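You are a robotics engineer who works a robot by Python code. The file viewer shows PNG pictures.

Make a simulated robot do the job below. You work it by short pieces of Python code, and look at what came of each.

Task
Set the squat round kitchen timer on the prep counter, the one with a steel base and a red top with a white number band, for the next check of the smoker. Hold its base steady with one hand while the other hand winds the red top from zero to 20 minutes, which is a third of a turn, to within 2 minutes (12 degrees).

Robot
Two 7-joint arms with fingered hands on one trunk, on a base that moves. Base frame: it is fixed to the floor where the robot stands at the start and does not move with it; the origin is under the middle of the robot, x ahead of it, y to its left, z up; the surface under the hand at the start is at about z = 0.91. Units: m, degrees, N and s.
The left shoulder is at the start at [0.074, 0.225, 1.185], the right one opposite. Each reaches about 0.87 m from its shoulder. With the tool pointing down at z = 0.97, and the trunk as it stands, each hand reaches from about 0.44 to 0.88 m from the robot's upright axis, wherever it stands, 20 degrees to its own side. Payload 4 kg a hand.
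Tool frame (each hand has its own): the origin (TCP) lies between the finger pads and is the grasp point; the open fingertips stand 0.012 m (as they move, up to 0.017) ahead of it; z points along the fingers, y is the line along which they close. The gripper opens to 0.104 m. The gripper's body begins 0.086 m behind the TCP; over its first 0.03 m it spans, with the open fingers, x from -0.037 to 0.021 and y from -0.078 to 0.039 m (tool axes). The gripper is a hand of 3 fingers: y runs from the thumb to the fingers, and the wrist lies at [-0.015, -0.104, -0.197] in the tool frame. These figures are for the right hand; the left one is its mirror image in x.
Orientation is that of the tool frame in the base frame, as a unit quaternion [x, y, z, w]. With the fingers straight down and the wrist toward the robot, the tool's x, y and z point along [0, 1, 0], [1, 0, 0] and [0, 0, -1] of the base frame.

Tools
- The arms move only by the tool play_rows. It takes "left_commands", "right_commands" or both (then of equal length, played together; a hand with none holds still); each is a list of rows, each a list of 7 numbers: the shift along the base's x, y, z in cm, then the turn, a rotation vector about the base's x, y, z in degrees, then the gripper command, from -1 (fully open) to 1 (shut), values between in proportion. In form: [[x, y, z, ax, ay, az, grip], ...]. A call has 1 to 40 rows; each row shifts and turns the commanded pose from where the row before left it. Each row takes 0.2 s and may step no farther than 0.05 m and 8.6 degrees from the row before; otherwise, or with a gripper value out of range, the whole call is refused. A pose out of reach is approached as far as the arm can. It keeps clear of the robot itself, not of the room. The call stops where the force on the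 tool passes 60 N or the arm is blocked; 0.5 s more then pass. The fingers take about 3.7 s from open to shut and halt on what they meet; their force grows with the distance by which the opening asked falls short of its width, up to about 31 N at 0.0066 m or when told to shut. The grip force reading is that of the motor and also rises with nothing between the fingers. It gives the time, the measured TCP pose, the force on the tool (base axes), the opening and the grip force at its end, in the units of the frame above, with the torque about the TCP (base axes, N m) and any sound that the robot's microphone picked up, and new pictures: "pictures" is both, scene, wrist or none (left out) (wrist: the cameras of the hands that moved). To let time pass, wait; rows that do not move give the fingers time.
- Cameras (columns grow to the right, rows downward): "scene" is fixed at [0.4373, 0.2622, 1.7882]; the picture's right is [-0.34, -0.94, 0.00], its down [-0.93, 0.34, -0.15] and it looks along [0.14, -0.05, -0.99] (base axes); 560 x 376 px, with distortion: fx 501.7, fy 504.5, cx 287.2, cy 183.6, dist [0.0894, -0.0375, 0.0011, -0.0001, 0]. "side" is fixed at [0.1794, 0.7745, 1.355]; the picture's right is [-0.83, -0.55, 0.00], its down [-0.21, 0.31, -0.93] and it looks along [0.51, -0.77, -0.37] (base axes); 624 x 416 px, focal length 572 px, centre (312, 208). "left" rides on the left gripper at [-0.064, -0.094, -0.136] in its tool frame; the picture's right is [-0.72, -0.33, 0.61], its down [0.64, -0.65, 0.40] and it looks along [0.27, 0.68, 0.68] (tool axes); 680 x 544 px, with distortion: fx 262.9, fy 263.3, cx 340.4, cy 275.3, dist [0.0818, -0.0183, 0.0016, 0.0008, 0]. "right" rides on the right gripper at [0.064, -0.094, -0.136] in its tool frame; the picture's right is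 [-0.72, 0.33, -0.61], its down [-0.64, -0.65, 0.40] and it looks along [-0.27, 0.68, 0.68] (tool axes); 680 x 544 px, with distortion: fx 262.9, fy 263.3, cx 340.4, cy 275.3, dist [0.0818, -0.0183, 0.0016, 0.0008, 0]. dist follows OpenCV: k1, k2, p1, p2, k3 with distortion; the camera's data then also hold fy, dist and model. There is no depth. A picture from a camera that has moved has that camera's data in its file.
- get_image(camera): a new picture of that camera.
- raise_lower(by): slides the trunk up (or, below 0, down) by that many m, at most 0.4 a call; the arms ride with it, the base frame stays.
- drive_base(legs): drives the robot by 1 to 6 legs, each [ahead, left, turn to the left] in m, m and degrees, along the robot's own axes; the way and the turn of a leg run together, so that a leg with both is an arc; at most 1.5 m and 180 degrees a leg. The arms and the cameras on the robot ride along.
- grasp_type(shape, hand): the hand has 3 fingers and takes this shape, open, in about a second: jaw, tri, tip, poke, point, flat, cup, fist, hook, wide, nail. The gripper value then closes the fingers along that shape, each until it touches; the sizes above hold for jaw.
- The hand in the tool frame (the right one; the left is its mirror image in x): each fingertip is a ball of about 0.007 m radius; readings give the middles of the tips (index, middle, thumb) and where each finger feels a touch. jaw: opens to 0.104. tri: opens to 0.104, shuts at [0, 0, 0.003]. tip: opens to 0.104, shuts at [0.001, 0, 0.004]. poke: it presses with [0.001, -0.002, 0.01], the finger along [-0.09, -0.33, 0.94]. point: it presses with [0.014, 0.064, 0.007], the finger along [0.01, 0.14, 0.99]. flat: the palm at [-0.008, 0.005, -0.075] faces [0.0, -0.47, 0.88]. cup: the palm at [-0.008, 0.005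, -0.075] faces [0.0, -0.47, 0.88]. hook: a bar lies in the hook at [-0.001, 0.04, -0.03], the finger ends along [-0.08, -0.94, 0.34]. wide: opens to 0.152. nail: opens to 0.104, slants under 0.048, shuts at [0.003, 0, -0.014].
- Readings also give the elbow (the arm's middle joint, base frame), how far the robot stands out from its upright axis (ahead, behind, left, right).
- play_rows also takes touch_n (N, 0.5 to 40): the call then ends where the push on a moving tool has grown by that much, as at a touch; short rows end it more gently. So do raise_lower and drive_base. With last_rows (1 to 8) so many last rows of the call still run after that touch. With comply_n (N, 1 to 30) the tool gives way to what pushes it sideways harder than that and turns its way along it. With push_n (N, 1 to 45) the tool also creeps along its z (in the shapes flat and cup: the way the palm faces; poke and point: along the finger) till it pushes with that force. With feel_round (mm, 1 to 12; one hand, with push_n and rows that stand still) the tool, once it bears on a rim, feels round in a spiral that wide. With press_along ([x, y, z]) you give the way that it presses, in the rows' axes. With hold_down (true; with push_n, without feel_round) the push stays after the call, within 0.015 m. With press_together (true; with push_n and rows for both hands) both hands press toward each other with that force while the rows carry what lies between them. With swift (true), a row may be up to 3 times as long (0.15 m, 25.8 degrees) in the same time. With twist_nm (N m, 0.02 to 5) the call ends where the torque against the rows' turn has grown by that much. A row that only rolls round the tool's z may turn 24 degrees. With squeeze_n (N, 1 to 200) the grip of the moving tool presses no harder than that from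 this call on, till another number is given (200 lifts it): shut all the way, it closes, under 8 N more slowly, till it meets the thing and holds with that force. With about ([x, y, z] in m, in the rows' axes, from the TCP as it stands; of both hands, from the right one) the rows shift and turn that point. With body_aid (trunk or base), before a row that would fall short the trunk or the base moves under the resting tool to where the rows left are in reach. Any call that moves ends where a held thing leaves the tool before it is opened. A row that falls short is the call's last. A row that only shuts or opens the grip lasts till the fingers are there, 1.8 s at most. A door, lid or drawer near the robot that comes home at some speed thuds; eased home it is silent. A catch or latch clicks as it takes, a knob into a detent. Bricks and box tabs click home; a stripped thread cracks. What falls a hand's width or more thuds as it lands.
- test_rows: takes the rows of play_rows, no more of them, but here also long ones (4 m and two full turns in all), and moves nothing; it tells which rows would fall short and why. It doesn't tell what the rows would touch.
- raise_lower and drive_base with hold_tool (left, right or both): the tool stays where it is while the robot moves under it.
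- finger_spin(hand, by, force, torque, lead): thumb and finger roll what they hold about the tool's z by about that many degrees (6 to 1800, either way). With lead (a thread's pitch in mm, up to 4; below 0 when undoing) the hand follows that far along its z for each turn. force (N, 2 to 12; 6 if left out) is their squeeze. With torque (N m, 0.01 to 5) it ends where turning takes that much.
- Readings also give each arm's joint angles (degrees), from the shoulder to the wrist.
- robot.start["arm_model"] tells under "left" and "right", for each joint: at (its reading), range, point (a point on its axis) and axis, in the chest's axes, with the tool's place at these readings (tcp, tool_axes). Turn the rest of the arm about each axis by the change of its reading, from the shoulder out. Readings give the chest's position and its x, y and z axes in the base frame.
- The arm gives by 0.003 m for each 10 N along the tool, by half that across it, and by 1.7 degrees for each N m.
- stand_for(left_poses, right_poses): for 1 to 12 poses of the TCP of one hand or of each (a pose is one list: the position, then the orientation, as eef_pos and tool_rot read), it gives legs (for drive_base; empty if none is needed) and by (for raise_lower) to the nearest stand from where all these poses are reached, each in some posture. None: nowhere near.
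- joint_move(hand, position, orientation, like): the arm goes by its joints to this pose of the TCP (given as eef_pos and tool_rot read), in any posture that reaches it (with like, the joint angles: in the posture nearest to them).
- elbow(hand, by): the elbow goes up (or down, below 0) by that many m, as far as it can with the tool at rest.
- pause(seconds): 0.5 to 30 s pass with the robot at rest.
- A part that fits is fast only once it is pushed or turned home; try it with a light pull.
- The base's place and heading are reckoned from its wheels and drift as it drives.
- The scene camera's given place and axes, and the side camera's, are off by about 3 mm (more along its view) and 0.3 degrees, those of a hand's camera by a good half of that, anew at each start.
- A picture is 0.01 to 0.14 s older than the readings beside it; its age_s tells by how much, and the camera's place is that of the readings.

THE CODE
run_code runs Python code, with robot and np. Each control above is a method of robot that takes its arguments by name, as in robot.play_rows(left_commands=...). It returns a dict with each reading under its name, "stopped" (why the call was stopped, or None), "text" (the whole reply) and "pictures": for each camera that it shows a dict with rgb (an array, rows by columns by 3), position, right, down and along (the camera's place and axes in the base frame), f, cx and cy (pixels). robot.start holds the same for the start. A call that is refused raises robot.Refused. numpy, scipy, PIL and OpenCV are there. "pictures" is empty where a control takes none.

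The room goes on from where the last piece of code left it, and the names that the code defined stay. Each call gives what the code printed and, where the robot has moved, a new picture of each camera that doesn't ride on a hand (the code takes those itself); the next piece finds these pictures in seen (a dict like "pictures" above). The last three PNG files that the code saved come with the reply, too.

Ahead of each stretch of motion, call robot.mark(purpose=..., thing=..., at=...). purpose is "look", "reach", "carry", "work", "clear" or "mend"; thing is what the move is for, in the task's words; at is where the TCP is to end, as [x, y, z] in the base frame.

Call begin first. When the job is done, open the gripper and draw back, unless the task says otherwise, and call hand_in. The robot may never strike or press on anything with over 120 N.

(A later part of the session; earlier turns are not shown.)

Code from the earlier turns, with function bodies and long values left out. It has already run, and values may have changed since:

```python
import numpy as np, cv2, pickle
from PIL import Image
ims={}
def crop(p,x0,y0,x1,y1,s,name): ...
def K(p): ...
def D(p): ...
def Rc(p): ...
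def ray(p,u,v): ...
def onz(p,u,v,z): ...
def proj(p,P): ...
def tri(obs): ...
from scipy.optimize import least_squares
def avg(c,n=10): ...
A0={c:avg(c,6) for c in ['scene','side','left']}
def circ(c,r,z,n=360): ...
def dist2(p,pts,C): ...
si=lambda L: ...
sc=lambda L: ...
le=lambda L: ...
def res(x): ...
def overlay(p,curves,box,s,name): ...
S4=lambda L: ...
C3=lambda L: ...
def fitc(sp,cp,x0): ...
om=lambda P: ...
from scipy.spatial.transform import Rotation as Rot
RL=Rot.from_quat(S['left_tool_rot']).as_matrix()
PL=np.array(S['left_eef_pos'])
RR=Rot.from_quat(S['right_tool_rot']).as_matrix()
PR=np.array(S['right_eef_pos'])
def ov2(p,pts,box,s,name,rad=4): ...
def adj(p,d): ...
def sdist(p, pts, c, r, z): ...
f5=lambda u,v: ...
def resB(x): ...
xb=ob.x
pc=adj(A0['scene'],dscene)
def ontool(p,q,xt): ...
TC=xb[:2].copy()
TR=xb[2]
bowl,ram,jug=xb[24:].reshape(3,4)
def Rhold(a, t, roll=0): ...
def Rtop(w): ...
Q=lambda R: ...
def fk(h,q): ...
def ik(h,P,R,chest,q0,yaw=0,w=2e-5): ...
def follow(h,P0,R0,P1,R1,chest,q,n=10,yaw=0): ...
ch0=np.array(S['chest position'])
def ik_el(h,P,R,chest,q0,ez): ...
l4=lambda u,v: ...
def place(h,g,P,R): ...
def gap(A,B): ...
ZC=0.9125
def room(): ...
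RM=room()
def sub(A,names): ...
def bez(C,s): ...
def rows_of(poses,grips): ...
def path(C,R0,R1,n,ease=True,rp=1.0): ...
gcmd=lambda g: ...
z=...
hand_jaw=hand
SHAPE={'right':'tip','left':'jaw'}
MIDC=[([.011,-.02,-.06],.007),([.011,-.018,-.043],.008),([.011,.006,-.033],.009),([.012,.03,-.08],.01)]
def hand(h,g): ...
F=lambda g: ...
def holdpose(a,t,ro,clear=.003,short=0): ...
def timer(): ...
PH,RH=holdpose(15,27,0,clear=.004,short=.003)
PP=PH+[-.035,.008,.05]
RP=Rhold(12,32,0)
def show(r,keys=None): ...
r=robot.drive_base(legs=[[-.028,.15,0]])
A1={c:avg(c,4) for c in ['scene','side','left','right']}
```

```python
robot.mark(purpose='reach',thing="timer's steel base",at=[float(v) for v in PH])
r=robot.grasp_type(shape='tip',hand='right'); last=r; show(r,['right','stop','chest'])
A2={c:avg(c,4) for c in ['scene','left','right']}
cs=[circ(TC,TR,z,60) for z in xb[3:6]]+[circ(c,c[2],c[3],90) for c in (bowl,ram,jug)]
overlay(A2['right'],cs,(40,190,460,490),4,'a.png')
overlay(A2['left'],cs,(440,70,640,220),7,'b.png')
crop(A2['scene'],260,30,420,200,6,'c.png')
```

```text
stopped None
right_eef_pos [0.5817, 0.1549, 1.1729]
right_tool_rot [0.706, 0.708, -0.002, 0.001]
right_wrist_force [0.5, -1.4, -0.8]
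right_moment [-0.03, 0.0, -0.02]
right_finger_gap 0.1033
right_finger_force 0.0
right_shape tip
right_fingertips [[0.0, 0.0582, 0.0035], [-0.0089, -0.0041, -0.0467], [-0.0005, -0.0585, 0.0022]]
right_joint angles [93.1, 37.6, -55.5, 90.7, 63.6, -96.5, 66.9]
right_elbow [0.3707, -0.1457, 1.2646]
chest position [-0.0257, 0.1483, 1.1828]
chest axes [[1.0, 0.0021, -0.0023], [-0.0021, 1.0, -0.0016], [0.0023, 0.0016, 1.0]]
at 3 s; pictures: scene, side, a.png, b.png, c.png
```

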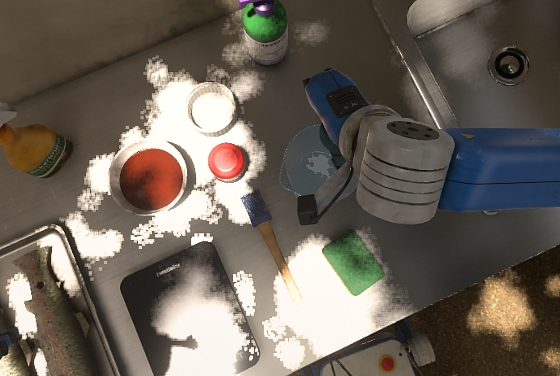

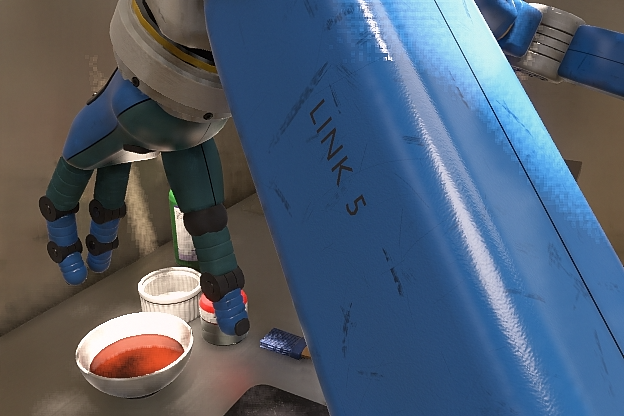

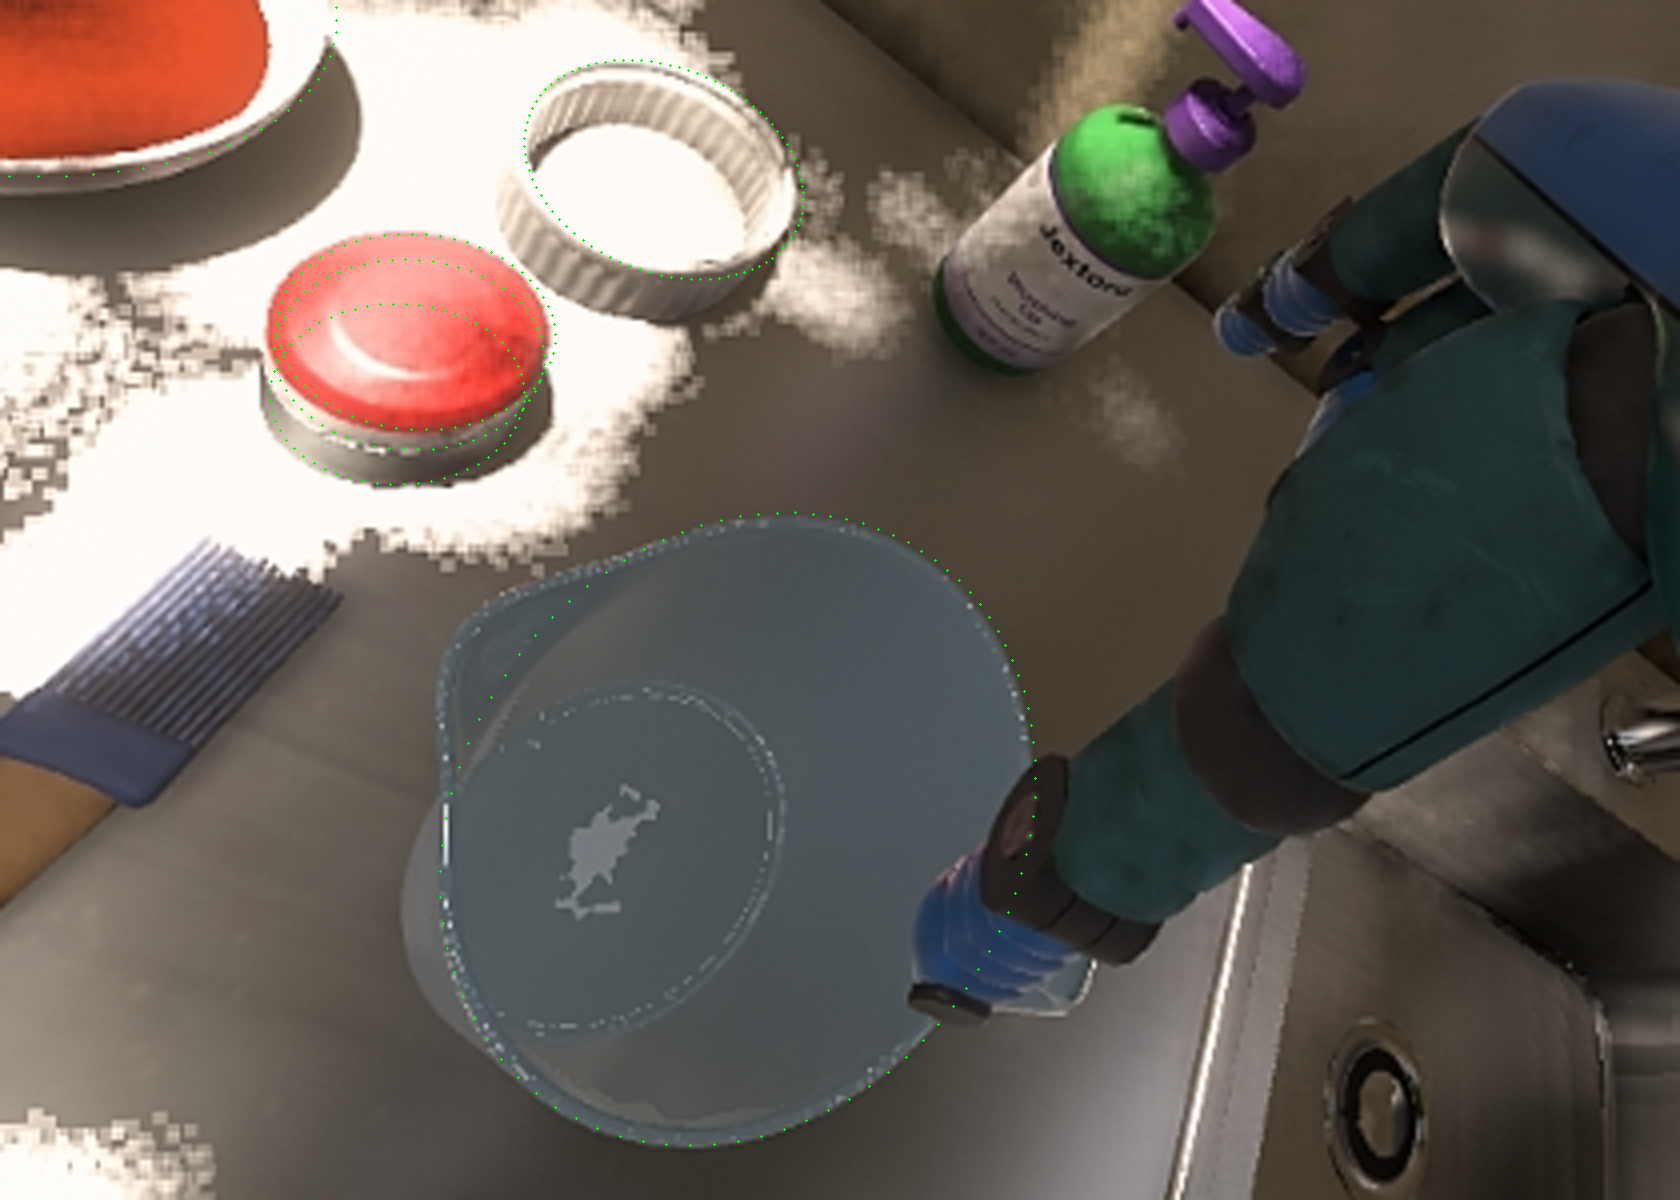

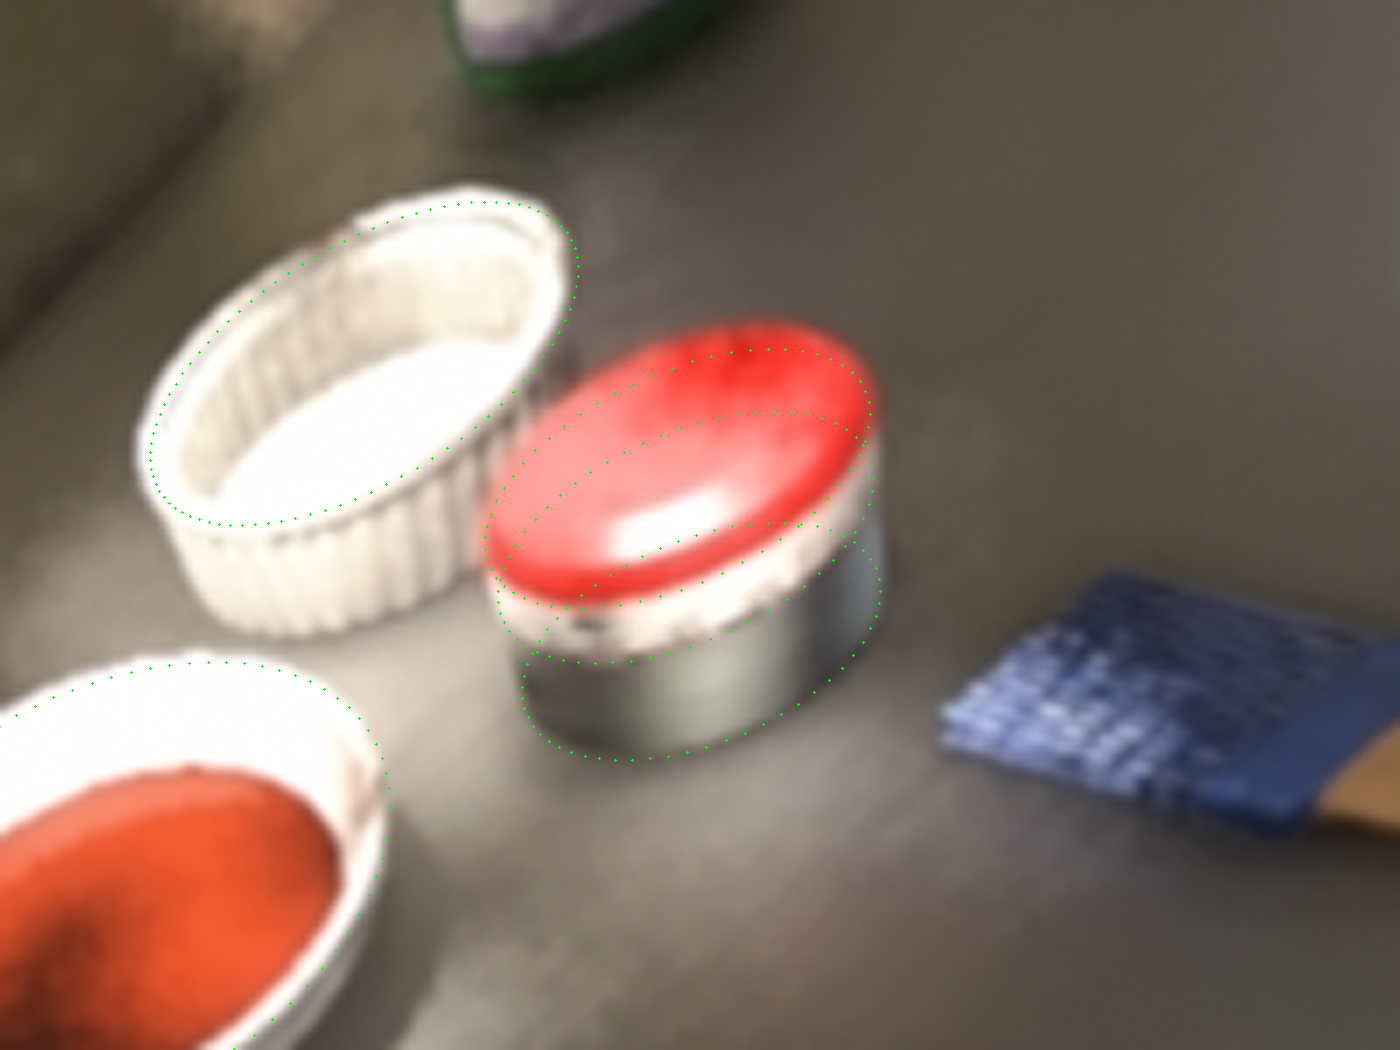

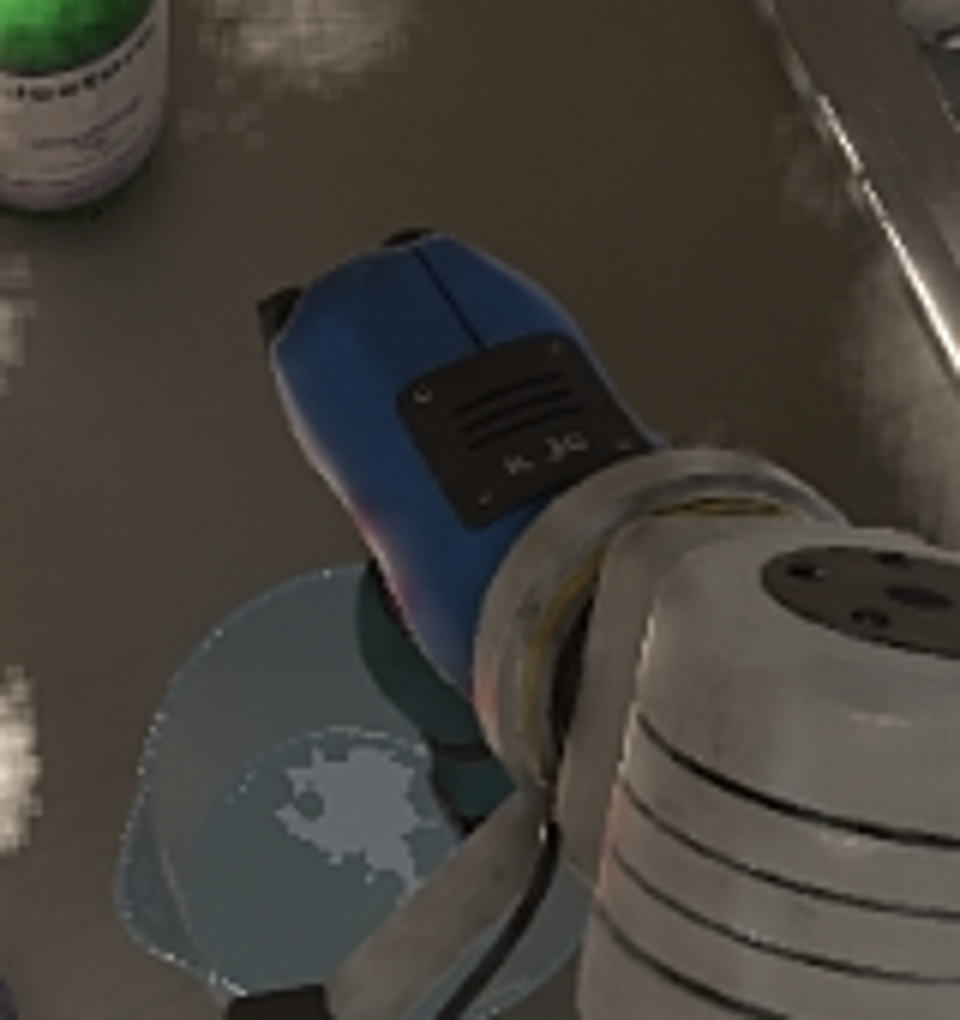

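```python
def pose(r,h): return np.array(r[h+'_eef_pos']),Rot.from_quat(r[h+'_tool_rot']).as_matrix()
P0,R0=pose(last,'right')
def ontool2(p,q,xt,P,R):
    d=R.T@ray(p,*q); o=R.T@(p['position']-P); return o+d*(xt-o[0])/d[0]
for n,u,v in[('PIP',1365,365),('PIP edge',1320,380),('DIP edge',1268,500),('mid edge',1305,440)]: print(n,ontool2(A2['right'],[40+u/4-.5,190+v/4-.5],-.0105,P0,R0))
MIDC=[([.009,-.004,-.0467],.007),([.0095,.005,-.034],.008),([.0105,.031,-.03],.009),([.012,.03,-.08],.01)]
PH,RH=holdpose(15,26,0,clear=.004,short=.003); PP=PH+[-.035,.008,.045]; RP=Rhold(12,31,0)
H=place('right',.061,PH,RH); print(PH,F(gap(sub(H,['mid']),timer())),F(gap(H,RM)))
for w0 in (200,206,212,218):
    print('    ',w0,F(min(gap(H,place('left',.061,[*TC,.963],Rtop(w))) for w in np.arange(w0,w0-125,-4))),F(gap(H,place('left',.075,[*TC,.963],Rtop(w0)))),F(gap(H,place('left',.075,[*TC,.963],Rtop(w0-123)))))
p1=path([P0,[.55,.29,1.19],[.54,.34,1.06],PP],R0,RP,19)
q=np.array(last['right_joint angles']); ch=np.array(last['chest position'])
for P,R in p1:
    q,e,pts=ik('right',P,R,ch,q); Hh=place('right',.09,P,R)
    print(P.round(3),q.round(0),round(e,4),pts[3].round(3),F(gap(Hh,RM)),F(gap(Hh,timer())))
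rr=rows_of(p1,[gcmd(.082)]*30); print(np.abs(rr).max(0),max(np.linalg.norm(x[3:6]) for x in rr))
print(robot.test_rows(right_commands=rr)['text'])
```

```text
PIP [-0.0105  0.0417 -0.0243]
PIP edge [-0.0105  0.045  -0.0114]
DIP edge [-0.0105  0.0161 -0.009 ]
mid edge [-0.0105  0.0281 -0.0138]
[0.6252 0.2952 0.9251] (2.6, 'mid', 't') (8.7, 'mid', 'brush')
     200 (3.7, 'th', 'th') (10.7, 'mid', 'th') (2.2, 'idx', 'idx')
     206 (3.8, 'th', 'th') (10.9, 'idx', 'th') (3.4, 'idx', 'idx')
     212 (3.7, 'th', 'th') (7.7, 'idx', 'th') (5.4, 'idx', 'idx')
     218 (3.8, 'th', 'th') (4.9, 'idx', 'th') (7.7, 'idx', 'idx')
[0.582 0.155 1.173] [ 93.  37. -56.  90.  63. -96.  67.] 0.0 [ 0.37  -0.143  1.263] (107.6, 'idx', 'jug') (222.5, 'idx', 't')
[0.579 0.167 1.174] [ 94.  36. -56.  90.  62. -97.  71.] 0.0 [ 0.372 -0.136  1.263] (109.5, 'idx', 'jug') (219.4, 'idx', 't')
[0.576 0.181 1.174] [ 94.  34. -56.  91.  60. -97.  76.] 0.0 [ 0.374 -0.127  1.262] (107.5, 'th', 'jug') (215.3, 'idx', 't')
[0.572 0.197 1.173] [ 94.  32. -57.  92.  58. -98.  82.] 0.0 [ 0.375 -0.117  1.261] (103.8, 'th', 'jug') (210.2, 'idx', 't')
[0.568 0.214 1.17 ] [ 94.  30. -57.  93.  55. -99.  88.] 0.0 [ 0.377 -0.105  1.258] (100.9, 'th', 'jug') (204.0, 'idx', 't')
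[0.565 0.231 1.165] [  94.   28.  -58.   93.   52. -100.   95.] 0.0 [ 0.379 -0.092  1.254] (99.4, 'th', 'jug') (196.4, 'idx', 't')
[0.561 0.247 1.157] [  94.   25.  -59.   94.   49. -101.  102.] 0.0 [ 0.381 -0.078  1.248] (99.5, 'th', 'spout') (187.1, 'idx', 't')
[0.558 0.263 1.147] [  94.   22.  -61.   94.   45. -103.  110.] 0.0 [ 0.382 -0.064  1.239] (96.7, 'idx', 'jug') (176.1, 'idx', 't')
[0.556 0.276 1.134] [  93.   19.  -62.   93.   41. -105.  117.] 0.0 [ 0.382 -0.049  1.229] (88.7, 'idx', 'jug') (163.1, 'idx', 't')
[0.555 0.288 1.12 ] [  92.   16.  -64.   93.   37. -106.  125.] 0.0 [ 0.381 -0.034  1.217] (79.6, 'idx', 'jug') (148.3, 'idx', 't')
[0.555 0.298 1.103] [  90.   13.  -66.   91.   33. -108.  132.] 0.0 [ 0.379 -0.02   1.204] (67.9, 'idx', 'spout') (132.0, 'idx', 't')
[0.556 0.306 1.086] [  89.   10.  -68.   89.   29. -109.  139.] 0.0 [ 0.376 -0.007  1.189] (55.3, 'mid', 'spout') (114.5, 'idx', 't')
[0.558 0.311 1.068] [  87.    7.  -70.   87.   26. -110.  145.] 0.0 [0.373 0.005 1.174] (43.1, 'mid', 'spout') (96.5, 'idx', 't')
[0.562 0.314 1.05 ] [  85.    5.  -72.   84.   22. -111.  151.] 0.0 [0.368 0.016 1.16 ] (35.6, 'mid', 'spout') (78.5, 'idx', 't')
[0.566 0.315 1.032] [  84.    2.  -73.   81.   19. -111.  157.] 0.0 [0.363 0.025 1.146] (30.0, 'idx', 'spout') (61.4, 'idx', 't')
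[0.57  0.314 1.016] [  82.   -0.  -74.   78.   17. -111.  162.] 0.0 [0.357 0.033 1.133] (27.3, 'idx', 'spout') (45.9, 'idx', 't')
[0.575 0.312 1.002] [  80.   -2.  -75.   74.   15. -111.  166.] 0.0 [0.352 0.04  1.122] (29.3, 'idx', 'spout') (32.5, 'idx', 't')
[0.581 0.309 0.989] [  79.   -4.  -76.   71.   13. -110.  170.] 0.0 [0.347 0.046 1.112] (34.1, 'idx', 'spout') (22.1, 'idx', 't')
[0.586 0.306 0.978] [  76.   -5.  -75.   68.    9. -110.  172.] 0.0 [0.341 0.051 1.099] (29.7, 'th', 'bowl') (16.2, 'idx', 't')
[0.59  0.303 0.97 ] [  73.   -7.  -72.   65.    4. -110.  172.] 0.0 [0.332 0.054 1.082] (25.6, 'th', 'bowl') (14.0, 'idx', 't')
[0.5268 1.6894 1.8029 3.2561 2.6359 4.6473 0.5769] 6.25680139892135
every row is in reach
right fingertips at the last pose, as now bent (base frame): [[0.604, 0.247, 0.97], [0.546, 0.298, 0.987], [0.579, 0.361, 0.97]]
at 3 s; pictures: scene, side
```

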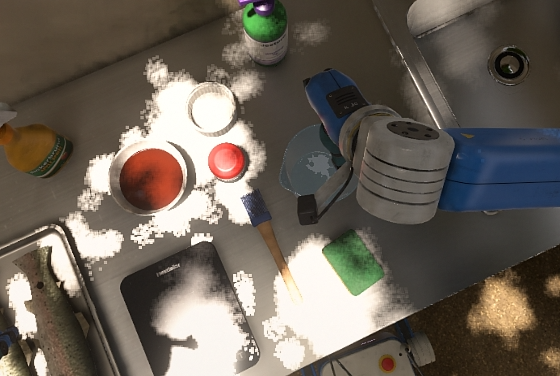

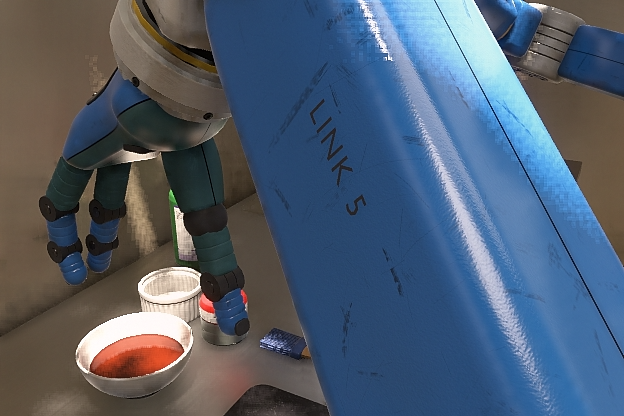

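```python
p1=path([P0,[.55,.29,1.19],[.54,.34,1.06],PP],R0,RP,17)
rr=rows_of(p1,[gcmd(.082)]*30)
robot.mark(purpose='reach',thing="timer's steel base",at=[float(v) for v in PH])
r=robot.play_rows(right_commands=rr); last=r; print(r['text'])
P,R=pose(r,'right'); print(P-PP,np.degrees(Rot.from_matrix(R@RP.T).as_rotvec()))
A3={c:avg(c,6) for c in ['scene','side','left','right']}
Image.fromarray(A3['right']['rgb']).resize((1360,1088),Image.BICUBIC).save('right.png')
def around(p,P,hw): 
    u,v=proj(p,P)[0]; return (max(0,int(u-hw)),max(0,int(v-hw)),int(u+hw),int(v+hw))
crop(A3['right'],*around(A3['right'],[*TC,.945],70),9,'a.png')
crop(A3['scene'],170,120,320,290,7,'c.png')
```

```text
clock: 6.8
left_eef_pos: [0.4141, 0.5815, 1.1878]
left_tool_rot: [0.706, 0.708, -0.001, 0.0]
left_wrist_force: [0.1, -0.4, 0.1]
left_moment: [-0.01, 0.02, 0.01]
left_finger_gap: 0.1034
left_finger_force: 0.0
left_shape: jaw
left_fingertips: [[-0.0065, 0.058, 0.0036], [0.0105, 0.059, 0.0043], [0.0004, -0.0583, 0.0024]]
left_joint angles: [12.0, 82.6, 32.2, 114.1, 84.7, -99.3, 23.0]
left_elbow: [0.0941, 0.6872, 1.1683]
right_eef_pos: [0.5904, 0.3041, 0.9699]
right_tool_rot: [0.866, 0.092, 0.49, -0.05]
right_wrist_force: [0.3, 0.1, 0.9]
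right_moment: [0.01, -0.02, 0.01]
right_finger_gap: 0.0822
right_finger_force: 0.1
right_shape: tip
right_fingertips: [[-0.001, 0.047, 0.0036], [-0.0089, -0.004, -0.047], [-0.0001, -0.0494, 0.003]]
right_joint angles: [73.4, -6.1, -72.3, 66.3, 4.0, -110.4, 172.2]
right_elbow: [0.3327, 0.0519, 1.0845]
right joints allow a turn about the tool's z of: [20.0, -280.0]
trunk travel left (down, up): [-0.599, 0.341]
robot x, y, heading: [-0.0289, 0.1447, 0.2]
stands out: [0.645, 0.329, 0.614, 0.304]
chest position: [-0.0269, 0.1501, 1.182]
chest axes: [[1.0, 0.0021, -0.0023], [-0.0021, 1.0, -0.0028], [0.0023, 0.0028, 1.0]]
[ 0.0002  0.0009 -0.0002] [-0.2029 -0.0254  0.0129]
at 7 s; pictures: scene, side, right.png, a.png, c.png
```

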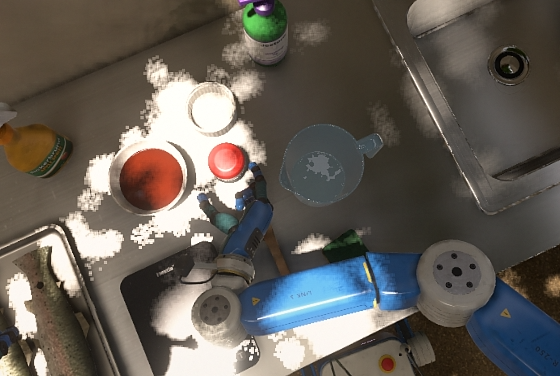

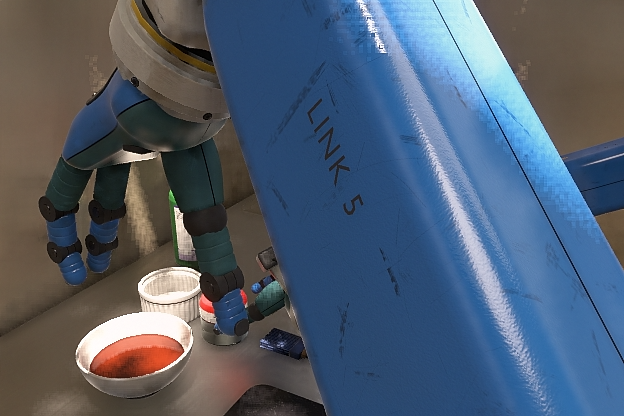

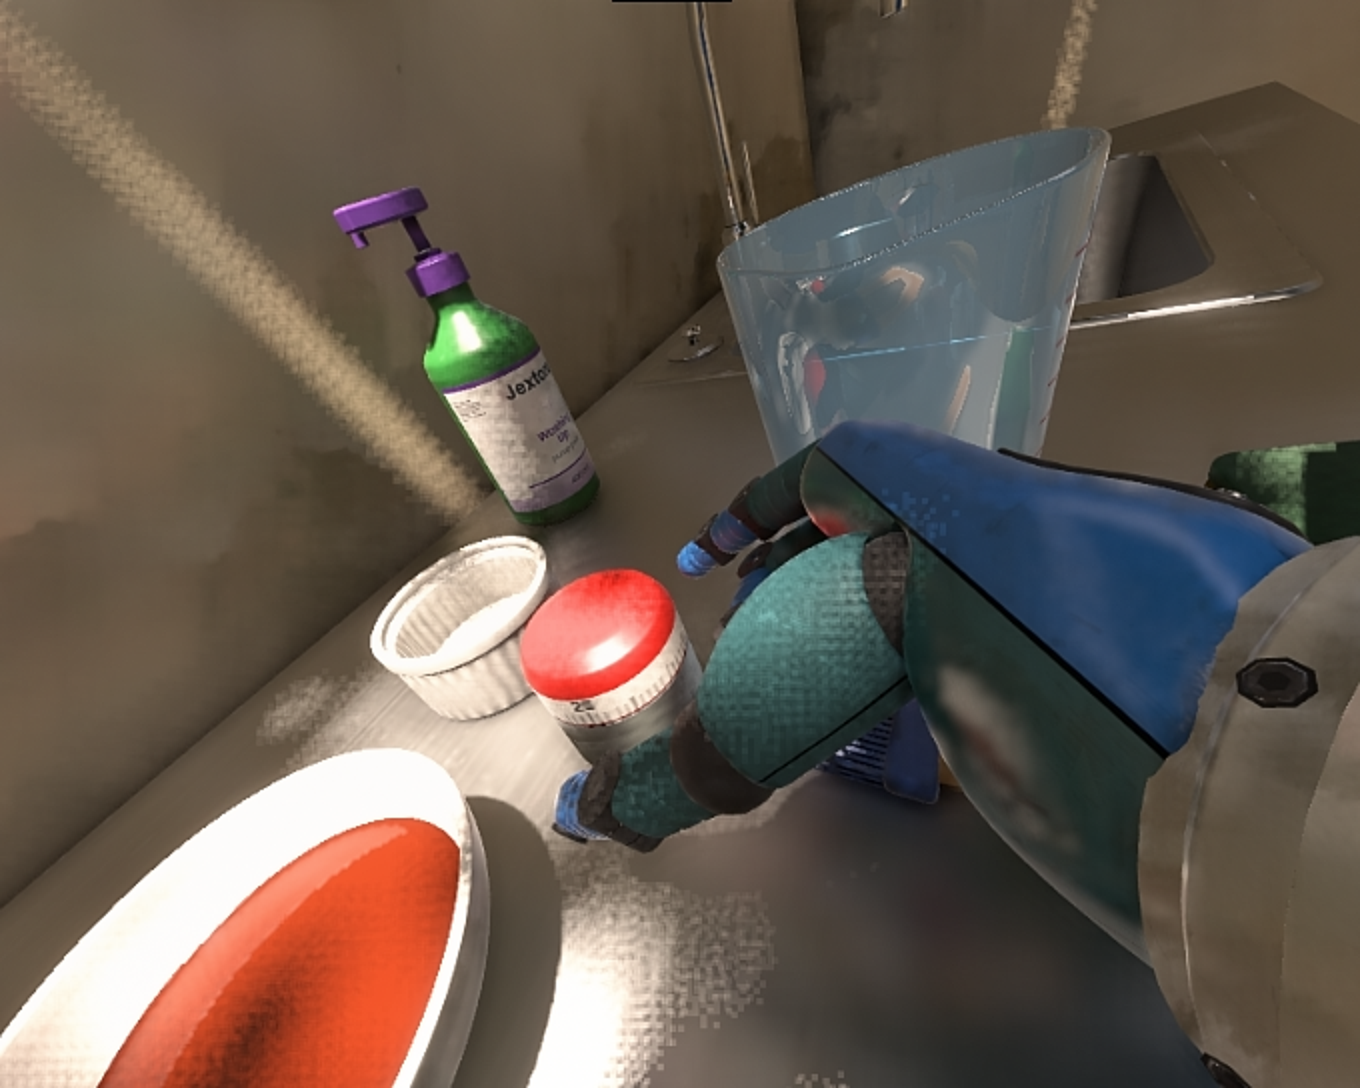

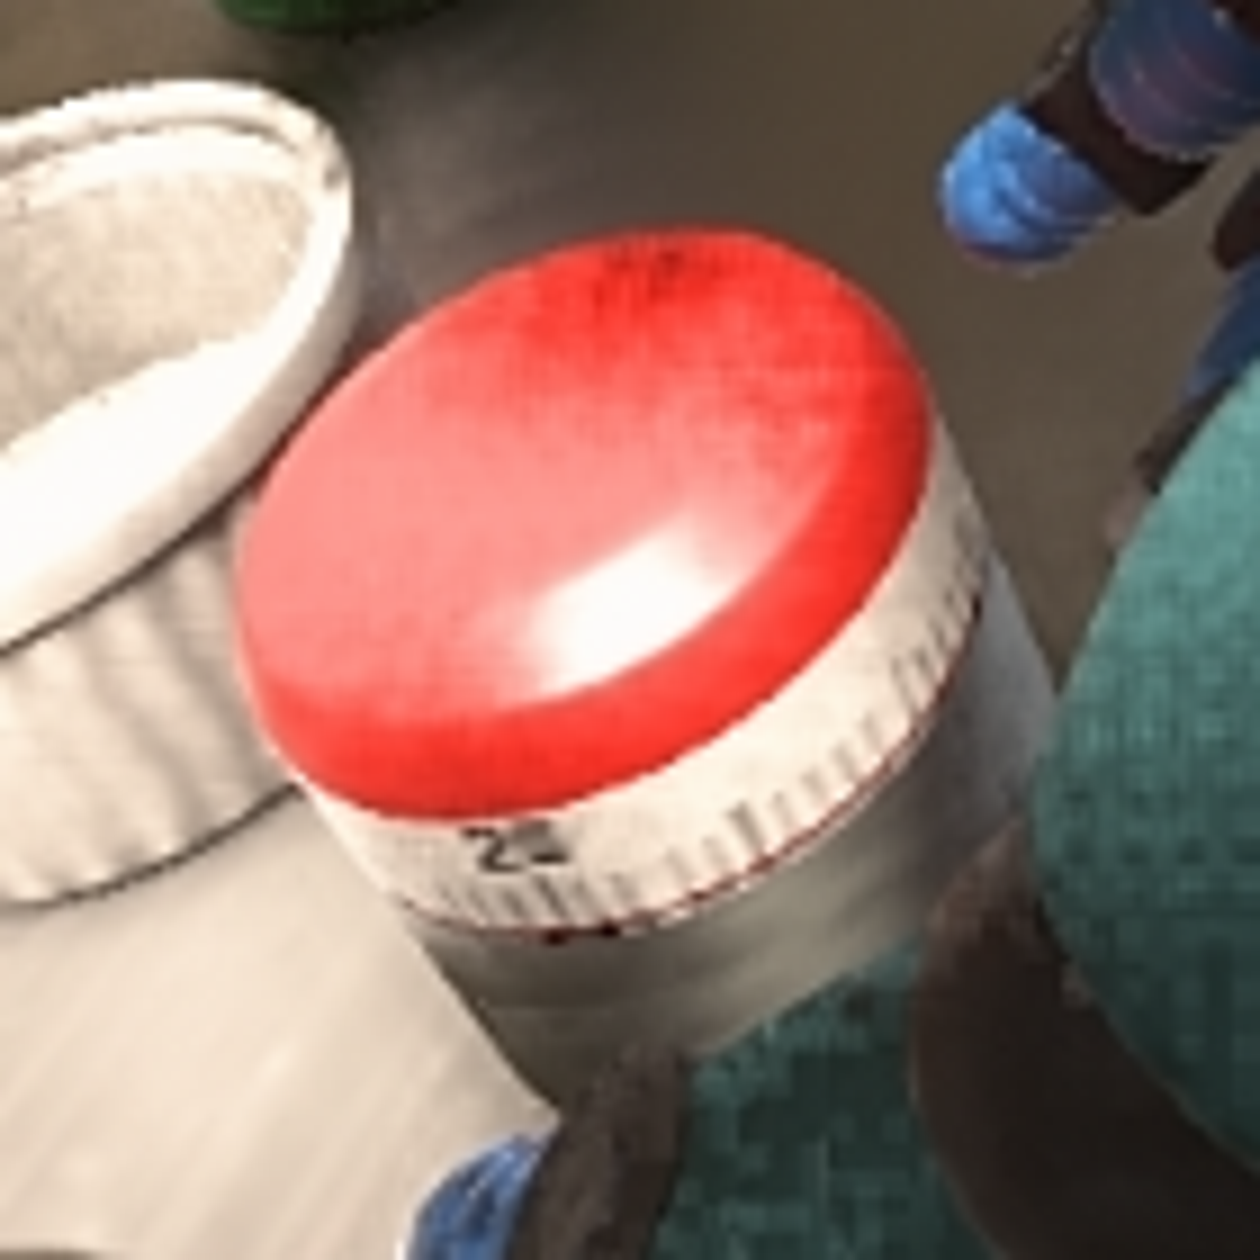

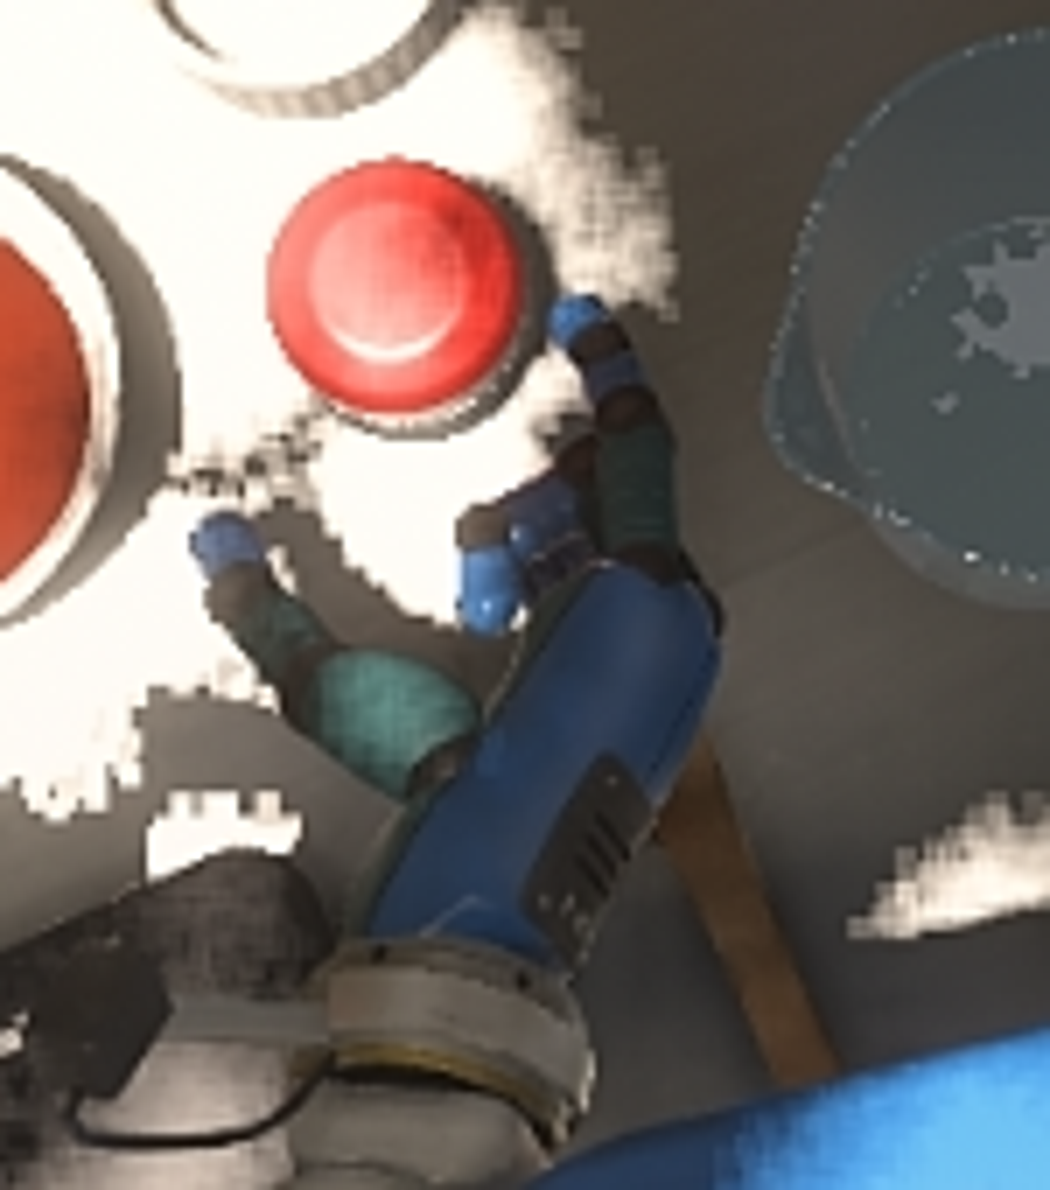

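```python
def unwrap(p,c,r,az=(40,330),zs=(.91,.975),s=.00012):
    A=np.radians(np.arange(az[0],az[1],np.degrees(s/r))); Z=np.arange(zs[1],zs[0],-s)
    G=np.stack(np.broadcast_arrays(c[0]+r*np.cos(A)[None],c[1]+r*np.sin(A)[None],Z[:,None]),-1)
    q=proj(p,G.reshape(-1,3)).reshape(len(Z),len(A),2).astype(np.float32)
    im=cv2.remap(p['rgb'],q[...,0],q[...,1],cv2.INTER_CUBIC)
    vis=((p['position'][:2]-G[0,:,:2])*np.c_[np.cos(A),np.sin(A)]).sum(1)>0
    im[:,~vis]=0
    for a in range(int(np.ceil(az[0]/30))*30,int(az[1]),30):
        x=int(np.radians(a-az[0])*r/s); cv2.line(im,(x,0),(x,25),(0,255,255),1); cv2.putText(im,str(a),(x+3,20),0,.6,(0,255,255),2)
    return im
bx=around(A3['right'],[*TC,.945],70); print(bx)
r9=lambda L:[np.array([bx[0]+u/9-.5,bx[1]+v/9-.5]) for u,v in L]
red3=r9([(290,765),(350,803),(440,822),(540,813),(640,780),(740,725),(830,645),(895,555),(928,470)])
seam3=r9([(420,912),(490,932),(580,933),(680,905),(770,860),(850,800),(920,720),(970,625)])
def rs3(x):
    p=A3['right']; return np.r_[sdist(p,red3,x[:2],x[2],x[3]),sdist(p,seam3,x[:2],x[2],x[4]),(x[2]-.0306)/.0006]
o3=least_squares(rs3,[*TC,TR,.9616,.9452],x_scale=.001); print(o3.x,o3.fun.round(1),np.sqrt(np.diag(np.linalg.inv(o3.jac.T@o3.jac)))*.4)
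U=[unwrap(A3['right'],o3.x[:2],o3.x[2],zs=(.925,.97)),unwrap(A2['right'],TC,TR,zs=(.915,.97)),unwrap(A1['right'],TC,TR,zs=(.915,.97))]
Image.fromarray(np.vstack(U)).save('a.png')
U=[unwrap(A0['left'],TC,TR,zs=(.915,.97)),unwrap(pc,TC,TR,zs=(.915,.97)),unwrap(ims['right'],TC,TR,az=(130,420),zs=(.915,.97))]
Image.fromarray(np.vstack(U)).save('b.png')
crop(A2['right'],95,240,195,325,14,'c.png')
```

```text
(234, 259, 374, 399)
[0.6283 0.2967 0.0306 0.9625 0.9481] [-0.  -0.3 -0.1  0.   0.1  0.2 -0.  -0.1  0.1  0.2  0.1  0.2 -0.  -0.1 -0.1 -0.2  0.1 -0. ] [0.0016 0.0009 0.0002 0.0017 0.0019]
Traceback (most recent call last):
  File "code18", line 20, in <module>
    Image.fromarray(np.vstack(U)).save('a.png')
                    ~~~~~~~~~^^^
ValueError: all the input array dimensions except for the concatenation axis must match exactly, but along dimension 1, the array at index 0 has size 1291 and the array at index 1 has size 1290
at 7 s; pictures: none, as the robot has not moved
```

```python
def vs(U): w=min(u.shape[1] for u in U); return np.vstack([u[:,:w] for u in U])
U=[unwrap(A3['right'],o3.x[:2],o3.x[2],zs=(.925,.97)),unwrap(A2['right'],TC,TR,zs=(.915,.97)),unwrap(A1['right'],TC,TR,zs=(.915,.97))]
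Image.fromarray(vs(U)).save('a.png')
U=[unwrap(A0['left'],TC,TR,zs=(.915,.97)),unwrap(pc,TC,TR,zs=(.915,.97)),unwrap(ims['right'],TC,TR,az=(130,420),zs=(.915,.97))]
Image.fromarray(vs(U)).save('b.png')
crop(A2['right'],95,240,195,325,14,'c.png')
```

```text
at 7 s; pictures: a.png, b.png, c.png
```

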